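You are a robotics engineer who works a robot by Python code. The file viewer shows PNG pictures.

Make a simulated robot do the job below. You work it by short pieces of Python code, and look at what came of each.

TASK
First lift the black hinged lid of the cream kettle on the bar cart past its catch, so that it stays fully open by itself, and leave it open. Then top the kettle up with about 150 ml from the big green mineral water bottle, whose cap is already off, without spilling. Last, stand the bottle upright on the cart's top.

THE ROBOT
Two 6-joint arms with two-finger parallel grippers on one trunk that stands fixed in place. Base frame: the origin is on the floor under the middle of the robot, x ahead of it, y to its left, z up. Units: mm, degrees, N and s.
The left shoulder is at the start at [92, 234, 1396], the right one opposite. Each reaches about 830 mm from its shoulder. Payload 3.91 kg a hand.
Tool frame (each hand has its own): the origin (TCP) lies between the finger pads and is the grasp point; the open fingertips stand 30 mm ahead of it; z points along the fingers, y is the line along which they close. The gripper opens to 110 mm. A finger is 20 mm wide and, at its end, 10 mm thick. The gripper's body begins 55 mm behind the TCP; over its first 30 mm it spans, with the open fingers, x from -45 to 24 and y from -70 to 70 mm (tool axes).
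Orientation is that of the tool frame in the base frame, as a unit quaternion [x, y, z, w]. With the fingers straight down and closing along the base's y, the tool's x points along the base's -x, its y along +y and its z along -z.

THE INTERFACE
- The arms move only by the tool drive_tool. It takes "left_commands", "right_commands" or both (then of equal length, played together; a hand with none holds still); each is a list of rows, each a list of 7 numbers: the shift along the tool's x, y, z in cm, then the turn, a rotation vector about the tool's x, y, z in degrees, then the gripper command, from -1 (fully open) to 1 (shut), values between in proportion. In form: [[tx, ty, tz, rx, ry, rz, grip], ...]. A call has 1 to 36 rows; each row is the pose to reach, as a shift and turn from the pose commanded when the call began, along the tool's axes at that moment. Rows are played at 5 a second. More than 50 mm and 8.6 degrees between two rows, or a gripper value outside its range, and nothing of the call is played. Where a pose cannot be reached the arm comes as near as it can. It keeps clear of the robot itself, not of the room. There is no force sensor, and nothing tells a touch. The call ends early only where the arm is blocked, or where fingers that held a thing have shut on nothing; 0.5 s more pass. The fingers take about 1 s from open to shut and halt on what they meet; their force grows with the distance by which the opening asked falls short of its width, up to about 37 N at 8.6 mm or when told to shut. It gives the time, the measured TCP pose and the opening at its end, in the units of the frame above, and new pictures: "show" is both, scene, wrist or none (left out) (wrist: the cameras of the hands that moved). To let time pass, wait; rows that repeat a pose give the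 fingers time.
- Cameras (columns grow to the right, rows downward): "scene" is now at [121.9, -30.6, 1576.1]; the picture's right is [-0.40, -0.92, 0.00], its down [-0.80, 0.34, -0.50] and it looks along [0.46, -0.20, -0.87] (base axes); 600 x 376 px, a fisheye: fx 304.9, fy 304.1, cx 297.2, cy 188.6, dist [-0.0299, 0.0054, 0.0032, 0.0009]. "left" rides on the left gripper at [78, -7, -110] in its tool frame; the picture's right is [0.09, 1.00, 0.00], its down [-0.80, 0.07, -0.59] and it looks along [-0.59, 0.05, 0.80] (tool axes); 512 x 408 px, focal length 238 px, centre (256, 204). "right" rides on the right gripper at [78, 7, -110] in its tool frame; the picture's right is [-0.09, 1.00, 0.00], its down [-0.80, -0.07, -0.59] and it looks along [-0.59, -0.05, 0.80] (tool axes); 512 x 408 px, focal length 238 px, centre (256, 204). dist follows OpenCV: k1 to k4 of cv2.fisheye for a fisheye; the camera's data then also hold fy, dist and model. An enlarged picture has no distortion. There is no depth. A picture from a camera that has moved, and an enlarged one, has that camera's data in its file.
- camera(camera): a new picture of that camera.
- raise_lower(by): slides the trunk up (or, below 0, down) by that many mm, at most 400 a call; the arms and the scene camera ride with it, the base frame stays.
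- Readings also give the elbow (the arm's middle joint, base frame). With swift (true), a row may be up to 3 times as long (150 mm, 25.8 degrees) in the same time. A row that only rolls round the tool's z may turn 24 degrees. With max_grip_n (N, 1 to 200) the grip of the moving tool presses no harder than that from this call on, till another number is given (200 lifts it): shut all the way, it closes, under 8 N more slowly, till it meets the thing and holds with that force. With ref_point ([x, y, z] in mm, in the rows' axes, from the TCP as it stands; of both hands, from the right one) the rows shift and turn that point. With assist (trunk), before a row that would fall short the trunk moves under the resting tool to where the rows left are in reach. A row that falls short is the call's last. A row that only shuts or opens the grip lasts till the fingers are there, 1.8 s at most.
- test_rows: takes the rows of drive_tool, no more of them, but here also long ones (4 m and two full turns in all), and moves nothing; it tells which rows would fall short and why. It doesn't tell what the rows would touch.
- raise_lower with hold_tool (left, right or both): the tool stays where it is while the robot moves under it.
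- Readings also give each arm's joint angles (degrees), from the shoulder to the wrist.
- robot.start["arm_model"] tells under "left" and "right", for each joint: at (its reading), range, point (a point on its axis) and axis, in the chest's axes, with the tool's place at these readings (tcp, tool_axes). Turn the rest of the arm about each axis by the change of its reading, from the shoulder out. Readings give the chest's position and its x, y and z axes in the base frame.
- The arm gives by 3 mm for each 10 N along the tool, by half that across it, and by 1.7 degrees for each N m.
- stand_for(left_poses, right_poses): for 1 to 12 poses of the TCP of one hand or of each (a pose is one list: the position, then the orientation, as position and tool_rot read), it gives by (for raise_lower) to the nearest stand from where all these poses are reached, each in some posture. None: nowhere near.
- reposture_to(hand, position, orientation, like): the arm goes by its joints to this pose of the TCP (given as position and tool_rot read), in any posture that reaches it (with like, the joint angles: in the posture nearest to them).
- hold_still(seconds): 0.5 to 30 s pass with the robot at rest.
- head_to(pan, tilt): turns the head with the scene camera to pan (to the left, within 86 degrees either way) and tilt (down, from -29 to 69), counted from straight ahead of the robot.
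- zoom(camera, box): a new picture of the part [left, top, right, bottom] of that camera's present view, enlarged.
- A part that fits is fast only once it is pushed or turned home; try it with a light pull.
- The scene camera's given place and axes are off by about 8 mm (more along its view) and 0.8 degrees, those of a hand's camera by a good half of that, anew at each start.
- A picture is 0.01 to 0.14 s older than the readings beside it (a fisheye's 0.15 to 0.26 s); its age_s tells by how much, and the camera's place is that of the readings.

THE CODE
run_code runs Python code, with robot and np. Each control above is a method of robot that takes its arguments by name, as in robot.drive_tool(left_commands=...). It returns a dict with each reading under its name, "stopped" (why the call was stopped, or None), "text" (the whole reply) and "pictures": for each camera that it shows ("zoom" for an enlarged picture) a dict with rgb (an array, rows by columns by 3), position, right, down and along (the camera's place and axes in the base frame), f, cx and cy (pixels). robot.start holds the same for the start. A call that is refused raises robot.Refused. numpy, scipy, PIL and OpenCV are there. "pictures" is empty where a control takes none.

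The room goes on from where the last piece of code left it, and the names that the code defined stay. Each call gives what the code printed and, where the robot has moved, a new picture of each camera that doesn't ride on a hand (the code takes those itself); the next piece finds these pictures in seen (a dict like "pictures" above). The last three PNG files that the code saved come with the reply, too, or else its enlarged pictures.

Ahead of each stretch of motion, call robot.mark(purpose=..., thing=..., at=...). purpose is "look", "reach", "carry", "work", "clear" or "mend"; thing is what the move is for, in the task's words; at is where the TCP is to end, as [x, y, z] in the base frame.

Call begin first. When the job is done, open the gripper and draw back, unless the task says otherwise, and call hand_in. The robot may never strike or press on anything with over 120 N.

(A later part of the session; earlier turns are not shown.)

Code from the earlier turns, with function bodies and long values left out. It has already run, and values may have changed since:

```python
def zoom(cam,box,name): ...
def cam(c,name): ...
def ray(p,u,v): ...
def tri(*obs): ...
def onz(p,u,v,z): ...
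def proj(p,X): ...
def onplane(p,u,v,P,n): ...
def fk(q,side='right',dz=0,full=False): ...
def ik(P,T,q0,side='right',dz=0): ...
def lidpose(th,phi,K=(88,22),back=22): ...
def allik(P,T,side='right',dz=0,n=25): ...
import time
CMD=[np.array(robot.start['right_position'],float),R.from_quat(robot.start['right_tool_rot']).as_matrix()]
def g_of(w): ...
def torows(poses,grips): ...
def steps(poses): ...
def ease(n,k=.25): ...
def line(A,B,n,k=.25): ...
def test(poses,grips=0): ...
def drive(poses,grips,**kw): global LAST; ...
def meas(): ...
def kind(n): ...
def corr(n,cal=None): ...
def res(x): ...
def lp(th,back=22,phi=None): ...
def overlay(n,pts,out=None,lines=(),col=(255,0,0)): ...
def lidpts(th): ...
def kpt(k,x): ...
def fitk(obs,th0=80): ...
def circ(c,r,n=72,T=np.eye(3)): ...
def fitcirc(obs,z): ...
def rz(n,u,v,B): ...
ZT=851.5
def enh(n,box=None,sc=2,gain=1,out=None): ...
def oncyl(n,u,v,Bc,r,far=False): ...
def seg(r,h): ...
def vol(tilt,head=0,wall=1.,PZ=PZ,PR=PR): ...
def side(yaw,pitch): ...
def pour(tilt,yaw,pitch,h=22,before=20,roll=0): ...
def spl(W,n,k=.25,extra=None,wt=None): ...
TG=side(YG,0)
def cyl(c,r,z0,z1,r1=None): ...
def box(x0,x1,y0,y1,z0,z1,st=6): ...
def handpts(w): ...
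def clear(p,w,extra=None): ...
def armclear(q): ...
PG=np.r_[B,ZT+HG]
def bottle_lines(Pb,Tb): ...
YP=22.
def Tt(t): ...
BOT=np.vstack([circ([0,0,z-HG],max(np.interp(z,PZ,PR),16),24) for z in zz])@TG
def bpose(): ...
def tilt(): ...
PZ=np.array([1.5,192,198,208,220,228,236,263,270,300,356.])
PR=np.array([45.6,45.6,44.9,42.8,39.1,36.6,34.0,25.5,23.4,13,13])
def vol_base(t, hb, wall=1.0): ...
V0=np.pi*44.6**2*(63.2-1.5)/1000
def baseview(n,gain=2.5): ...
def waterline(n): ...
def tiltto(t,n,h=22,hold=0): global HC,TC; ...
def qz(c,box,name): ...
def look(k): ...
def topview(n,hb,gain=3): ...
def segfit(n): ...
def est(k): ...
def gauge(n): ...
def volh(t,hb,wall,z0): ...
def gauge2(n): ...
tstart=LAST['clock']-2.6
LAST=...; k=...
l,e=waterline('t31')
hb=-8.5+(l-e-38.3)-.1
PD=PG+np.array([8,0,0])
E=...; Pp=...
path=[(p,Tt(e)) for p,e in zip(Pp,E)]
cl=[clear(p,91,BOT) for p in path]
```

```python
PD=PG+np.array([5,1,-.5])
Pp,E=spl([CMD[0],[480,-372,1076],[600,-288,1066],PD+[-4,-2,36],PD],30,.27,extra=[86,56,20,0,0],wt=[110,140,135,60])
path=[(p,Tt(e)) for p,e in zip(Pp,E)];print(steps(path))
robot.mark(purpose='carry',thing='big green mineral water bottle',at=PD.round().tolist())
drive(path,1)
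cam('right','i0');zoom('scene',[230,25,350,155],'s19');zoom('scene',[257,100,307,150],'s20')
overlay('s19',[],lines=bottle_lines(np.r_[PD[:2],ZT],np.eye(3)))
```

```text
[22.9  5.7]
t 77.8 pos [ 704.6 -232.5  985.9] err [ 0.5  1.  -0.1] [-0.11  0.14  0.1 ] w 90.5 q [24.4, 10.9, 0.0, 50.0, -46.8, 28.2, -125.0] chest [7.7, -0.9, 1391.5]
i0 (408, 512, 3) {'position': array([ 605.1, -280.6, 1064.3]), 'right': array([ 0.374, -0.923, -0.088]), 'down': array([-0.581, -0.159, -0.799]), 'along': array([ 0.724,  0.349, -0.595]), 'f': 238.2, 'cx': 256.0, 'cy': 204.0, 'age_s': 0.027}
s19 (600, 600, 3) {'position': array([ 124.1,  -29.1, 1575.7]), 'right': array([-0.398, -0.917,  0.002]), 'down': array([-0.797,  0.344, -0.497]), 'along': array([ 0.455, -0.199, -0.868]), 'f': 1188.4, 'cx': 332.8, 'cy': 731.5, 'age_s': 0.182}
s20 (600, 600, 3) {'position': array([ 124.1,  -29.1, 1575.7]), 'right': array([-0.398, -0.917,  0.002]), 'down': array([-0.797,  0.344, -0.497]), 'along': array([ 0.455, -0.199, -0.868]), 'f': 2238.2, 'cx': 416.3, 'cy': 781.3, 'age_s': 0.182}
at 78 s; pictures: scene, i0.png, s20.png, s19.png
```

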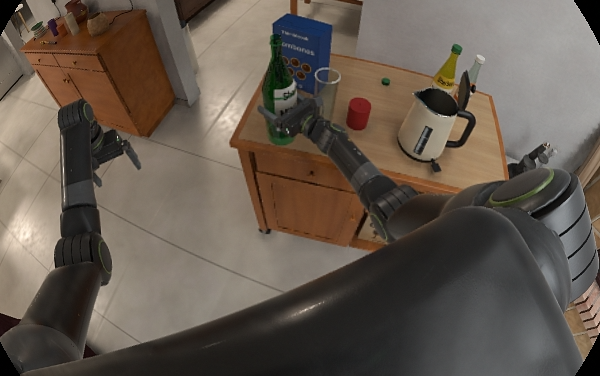

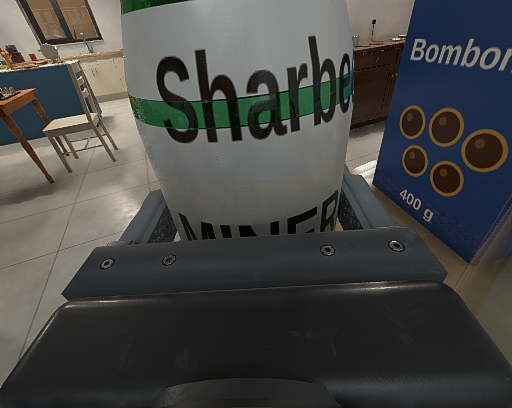

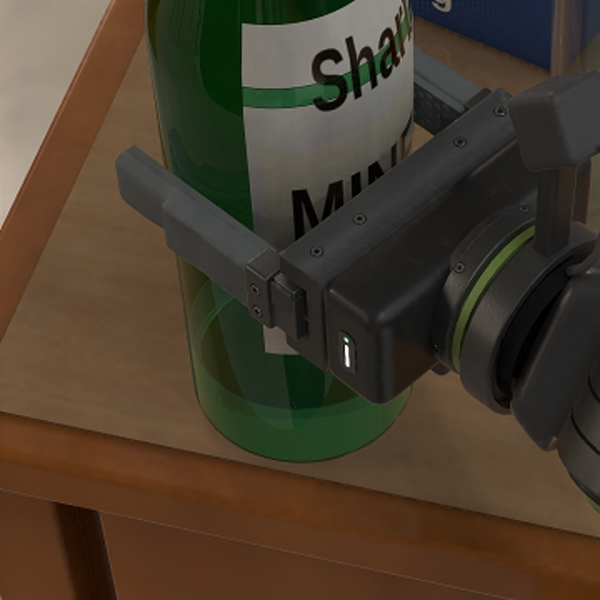

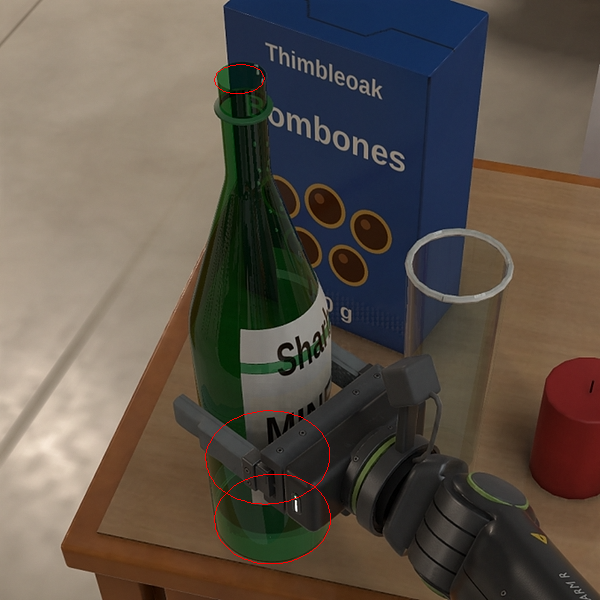

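```python
PE=PD-150*TG[:,2]+[0,0,10]
robot.mark(purpose='clear',thing='big green mineral water bottle',at=PE.round().tolist())
drive([(PD,TG)]+line((PD,TG),(PE,TG),8,.35),-1)
cam('right','j0');zoom('right',[205,160,315,245],'j1');zoom('scene',[257,100,307,150],'s21');zoom('scene',[225,10,515,215],'s22')
enh('s21',[150,180,450,480],3,2.8);enh('j1',None,2,2.2);enh('s22',None,1.6,1.3)
```

```text
t 80.5 pos [ 564.5 -290.5  995.7] err [-0.5 -0.8 -0.3] [-0.11  0.14  0.1 ] w 109.4 q [0.1, 17.7, 0.0, 81.7, -55.4, 25.7, -108.6] chest [6.5, -0.8, 1391.4]
j0 (408, 512, 3) {'position': array([ 465.9, -336.8, 1075.3]), 'right': array([ 0.373, -0.924, -0.087]), 'down': array([-0.581, -0.16 , -0.798]), 'along': array([ 0.724,  0.348, -0.596]), 'f': 238.2, 'cx': 256.0, 'cy': 204.0, 'age_s': 0.026}
j1 (408, 512, 3) {'position': array([ 465.9, -336.8, 1075.3]), 'right': array([ 0.373, -0.924, -0.087]), 'down': array([-0.581, -0.16 , -0.798]), 'along': array([ 0.724,  0.348, -0.596]), 'f': 1108.9, 'cx': 237.4, 'cy': 211.0, 'age_s': 0.026}
s21 (600, 600, 3) {'position': array([ 122.5,  -29.4, 1575.8]), 'right': array([-0.398, -0.917,  0.001]), 'down': array([-0.796,  0.344, -0.497]), 'along': array([ 0.456, -0.199, -0.868]), 'f': 2238.2, 'cx': 416.3, 'cy': 781.3, 'age_s': 0.182}
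s22 (600, 600, 3) {'position': array([ 122.5,  -29.4, 1575.8]), 'right': array([-0.398, -0.917,  0.001]), 'down': array([-0.796,  0.344, -0.497]), 'along': array([ 0.456, -0.199, -0.868]), 'f': 446.6, 'cx': 124.3, 'cy': 471.2, 'age_s': 0.182}
at 81 s; pictures: scene, s21e.png, j1e.png, s22e.png
```

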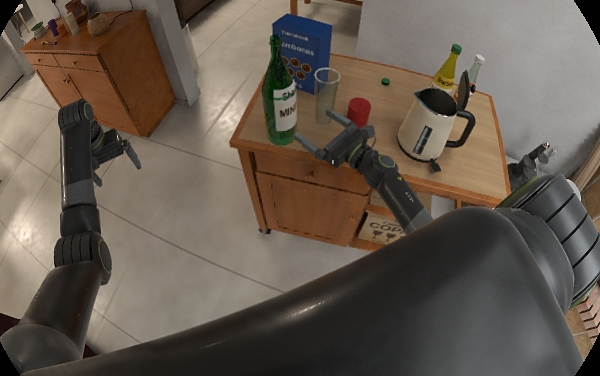

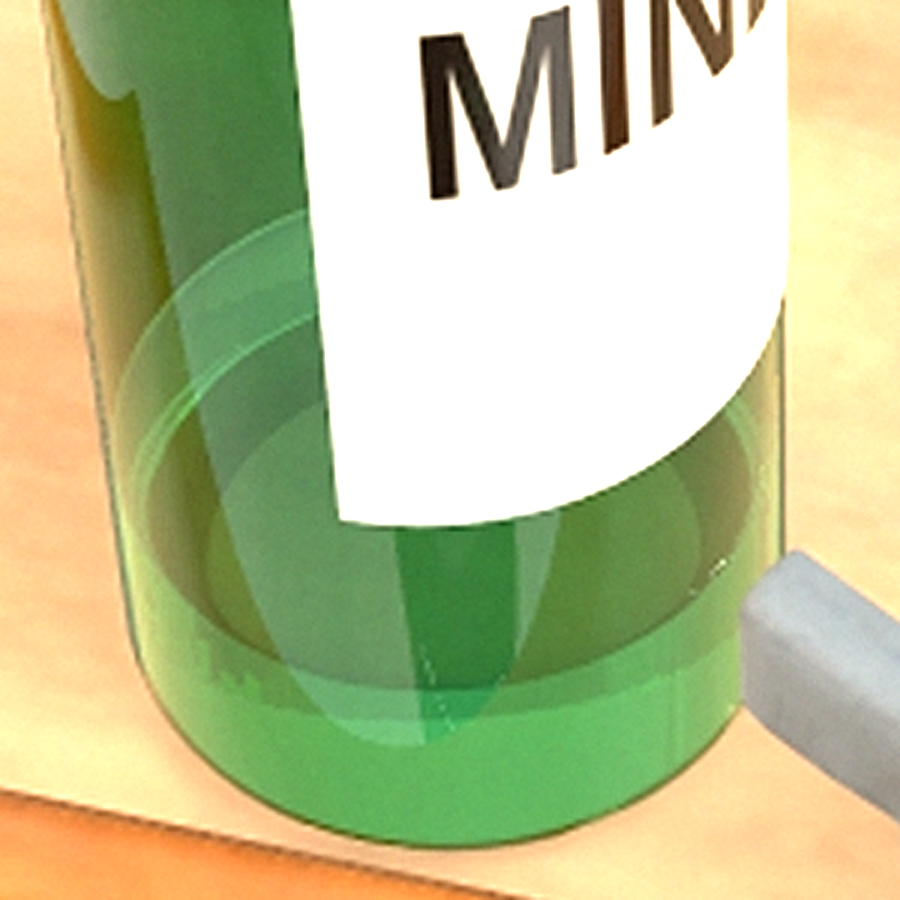

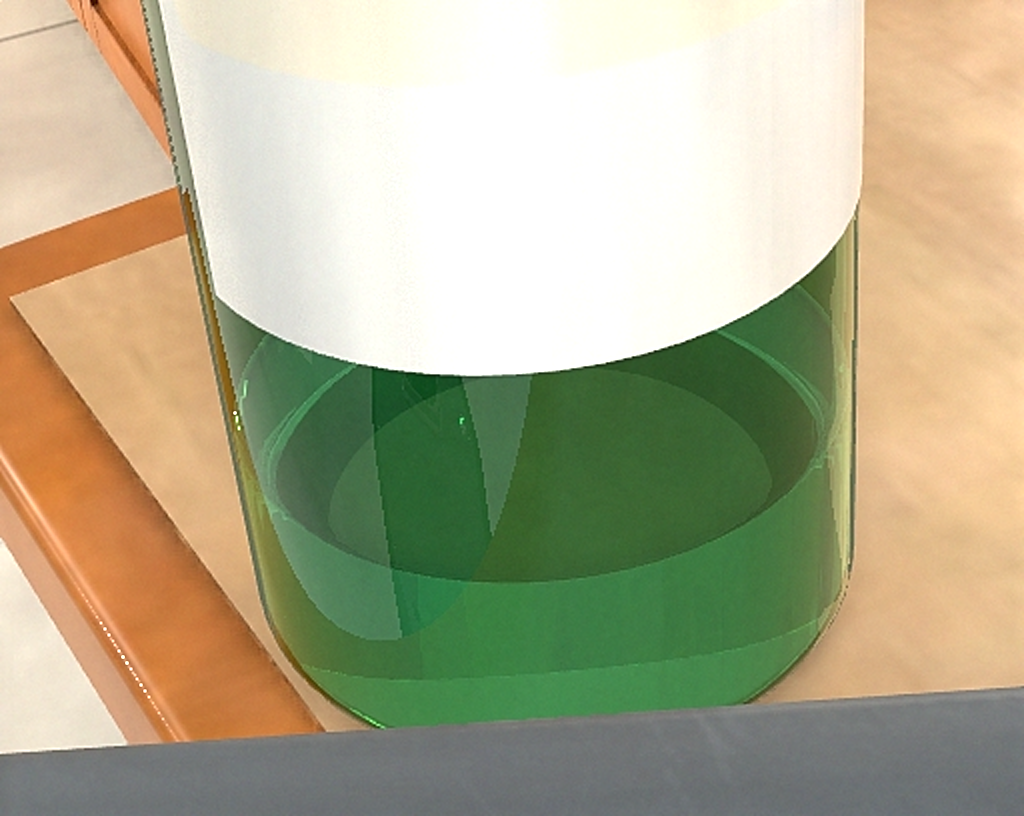

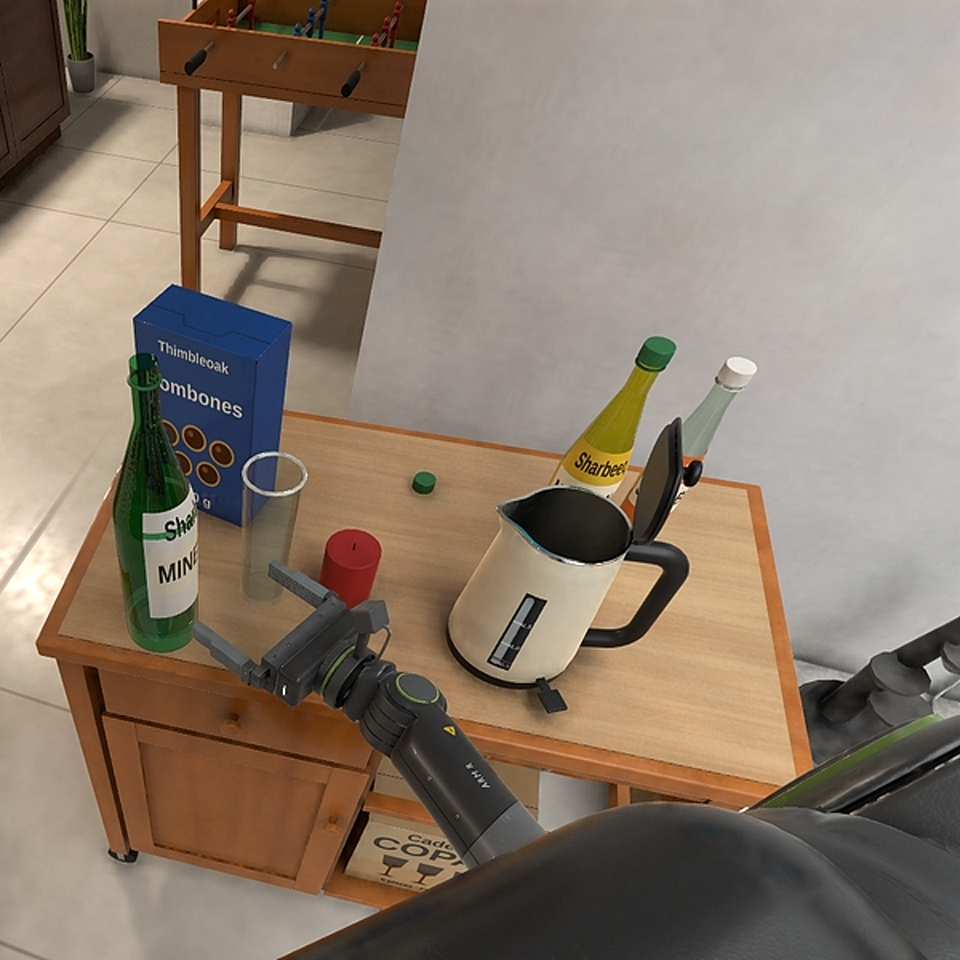

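```python
B2=PD[:2]
w=oncyl('j1',260,291,B2,44.5)[2];lb=oncyl('j1',250,188,B2,45.8)[2];drop=(lb-w)-(71.15-63.12);print(w,lb,drop,[np.pi*r*r*drop/1000 for r in(40.6,44.1)])
print(oncyl('s21',150+440/3,180+690/3,B2,44.5)[2],oncyl('s21',150+430/3,180+526/3,B2,45.8)[2])
zoom('scene',[385,60,495,185],'s23')
```

```text
36.85774780698682 71.0600548768573 26.172307069870463 [np.float64(135.53265529673823), np.float64(159.907582899154)]
35.95845862924091 69.91422663077367
s23 (600, 600, 3) {'position': array([ 122.5,  -29.4, 1575.8]), 'right': array([-0.398, -0.917,  0.001]), 'down': array([-0.796,  0.344, -0.497]), 'along': array([ 0.456, -0.199, -0.868]), 'f': 1106.2, 'cx': -328.9, 'cy': 609.2, 'age_s': 0.182}
at 81 s; pictures: s23.png
```

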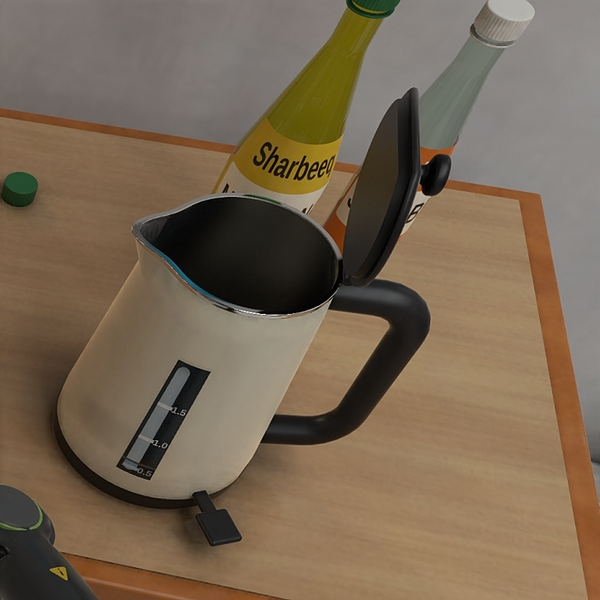

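Request:
hand_in()

```text
Handed in.
```

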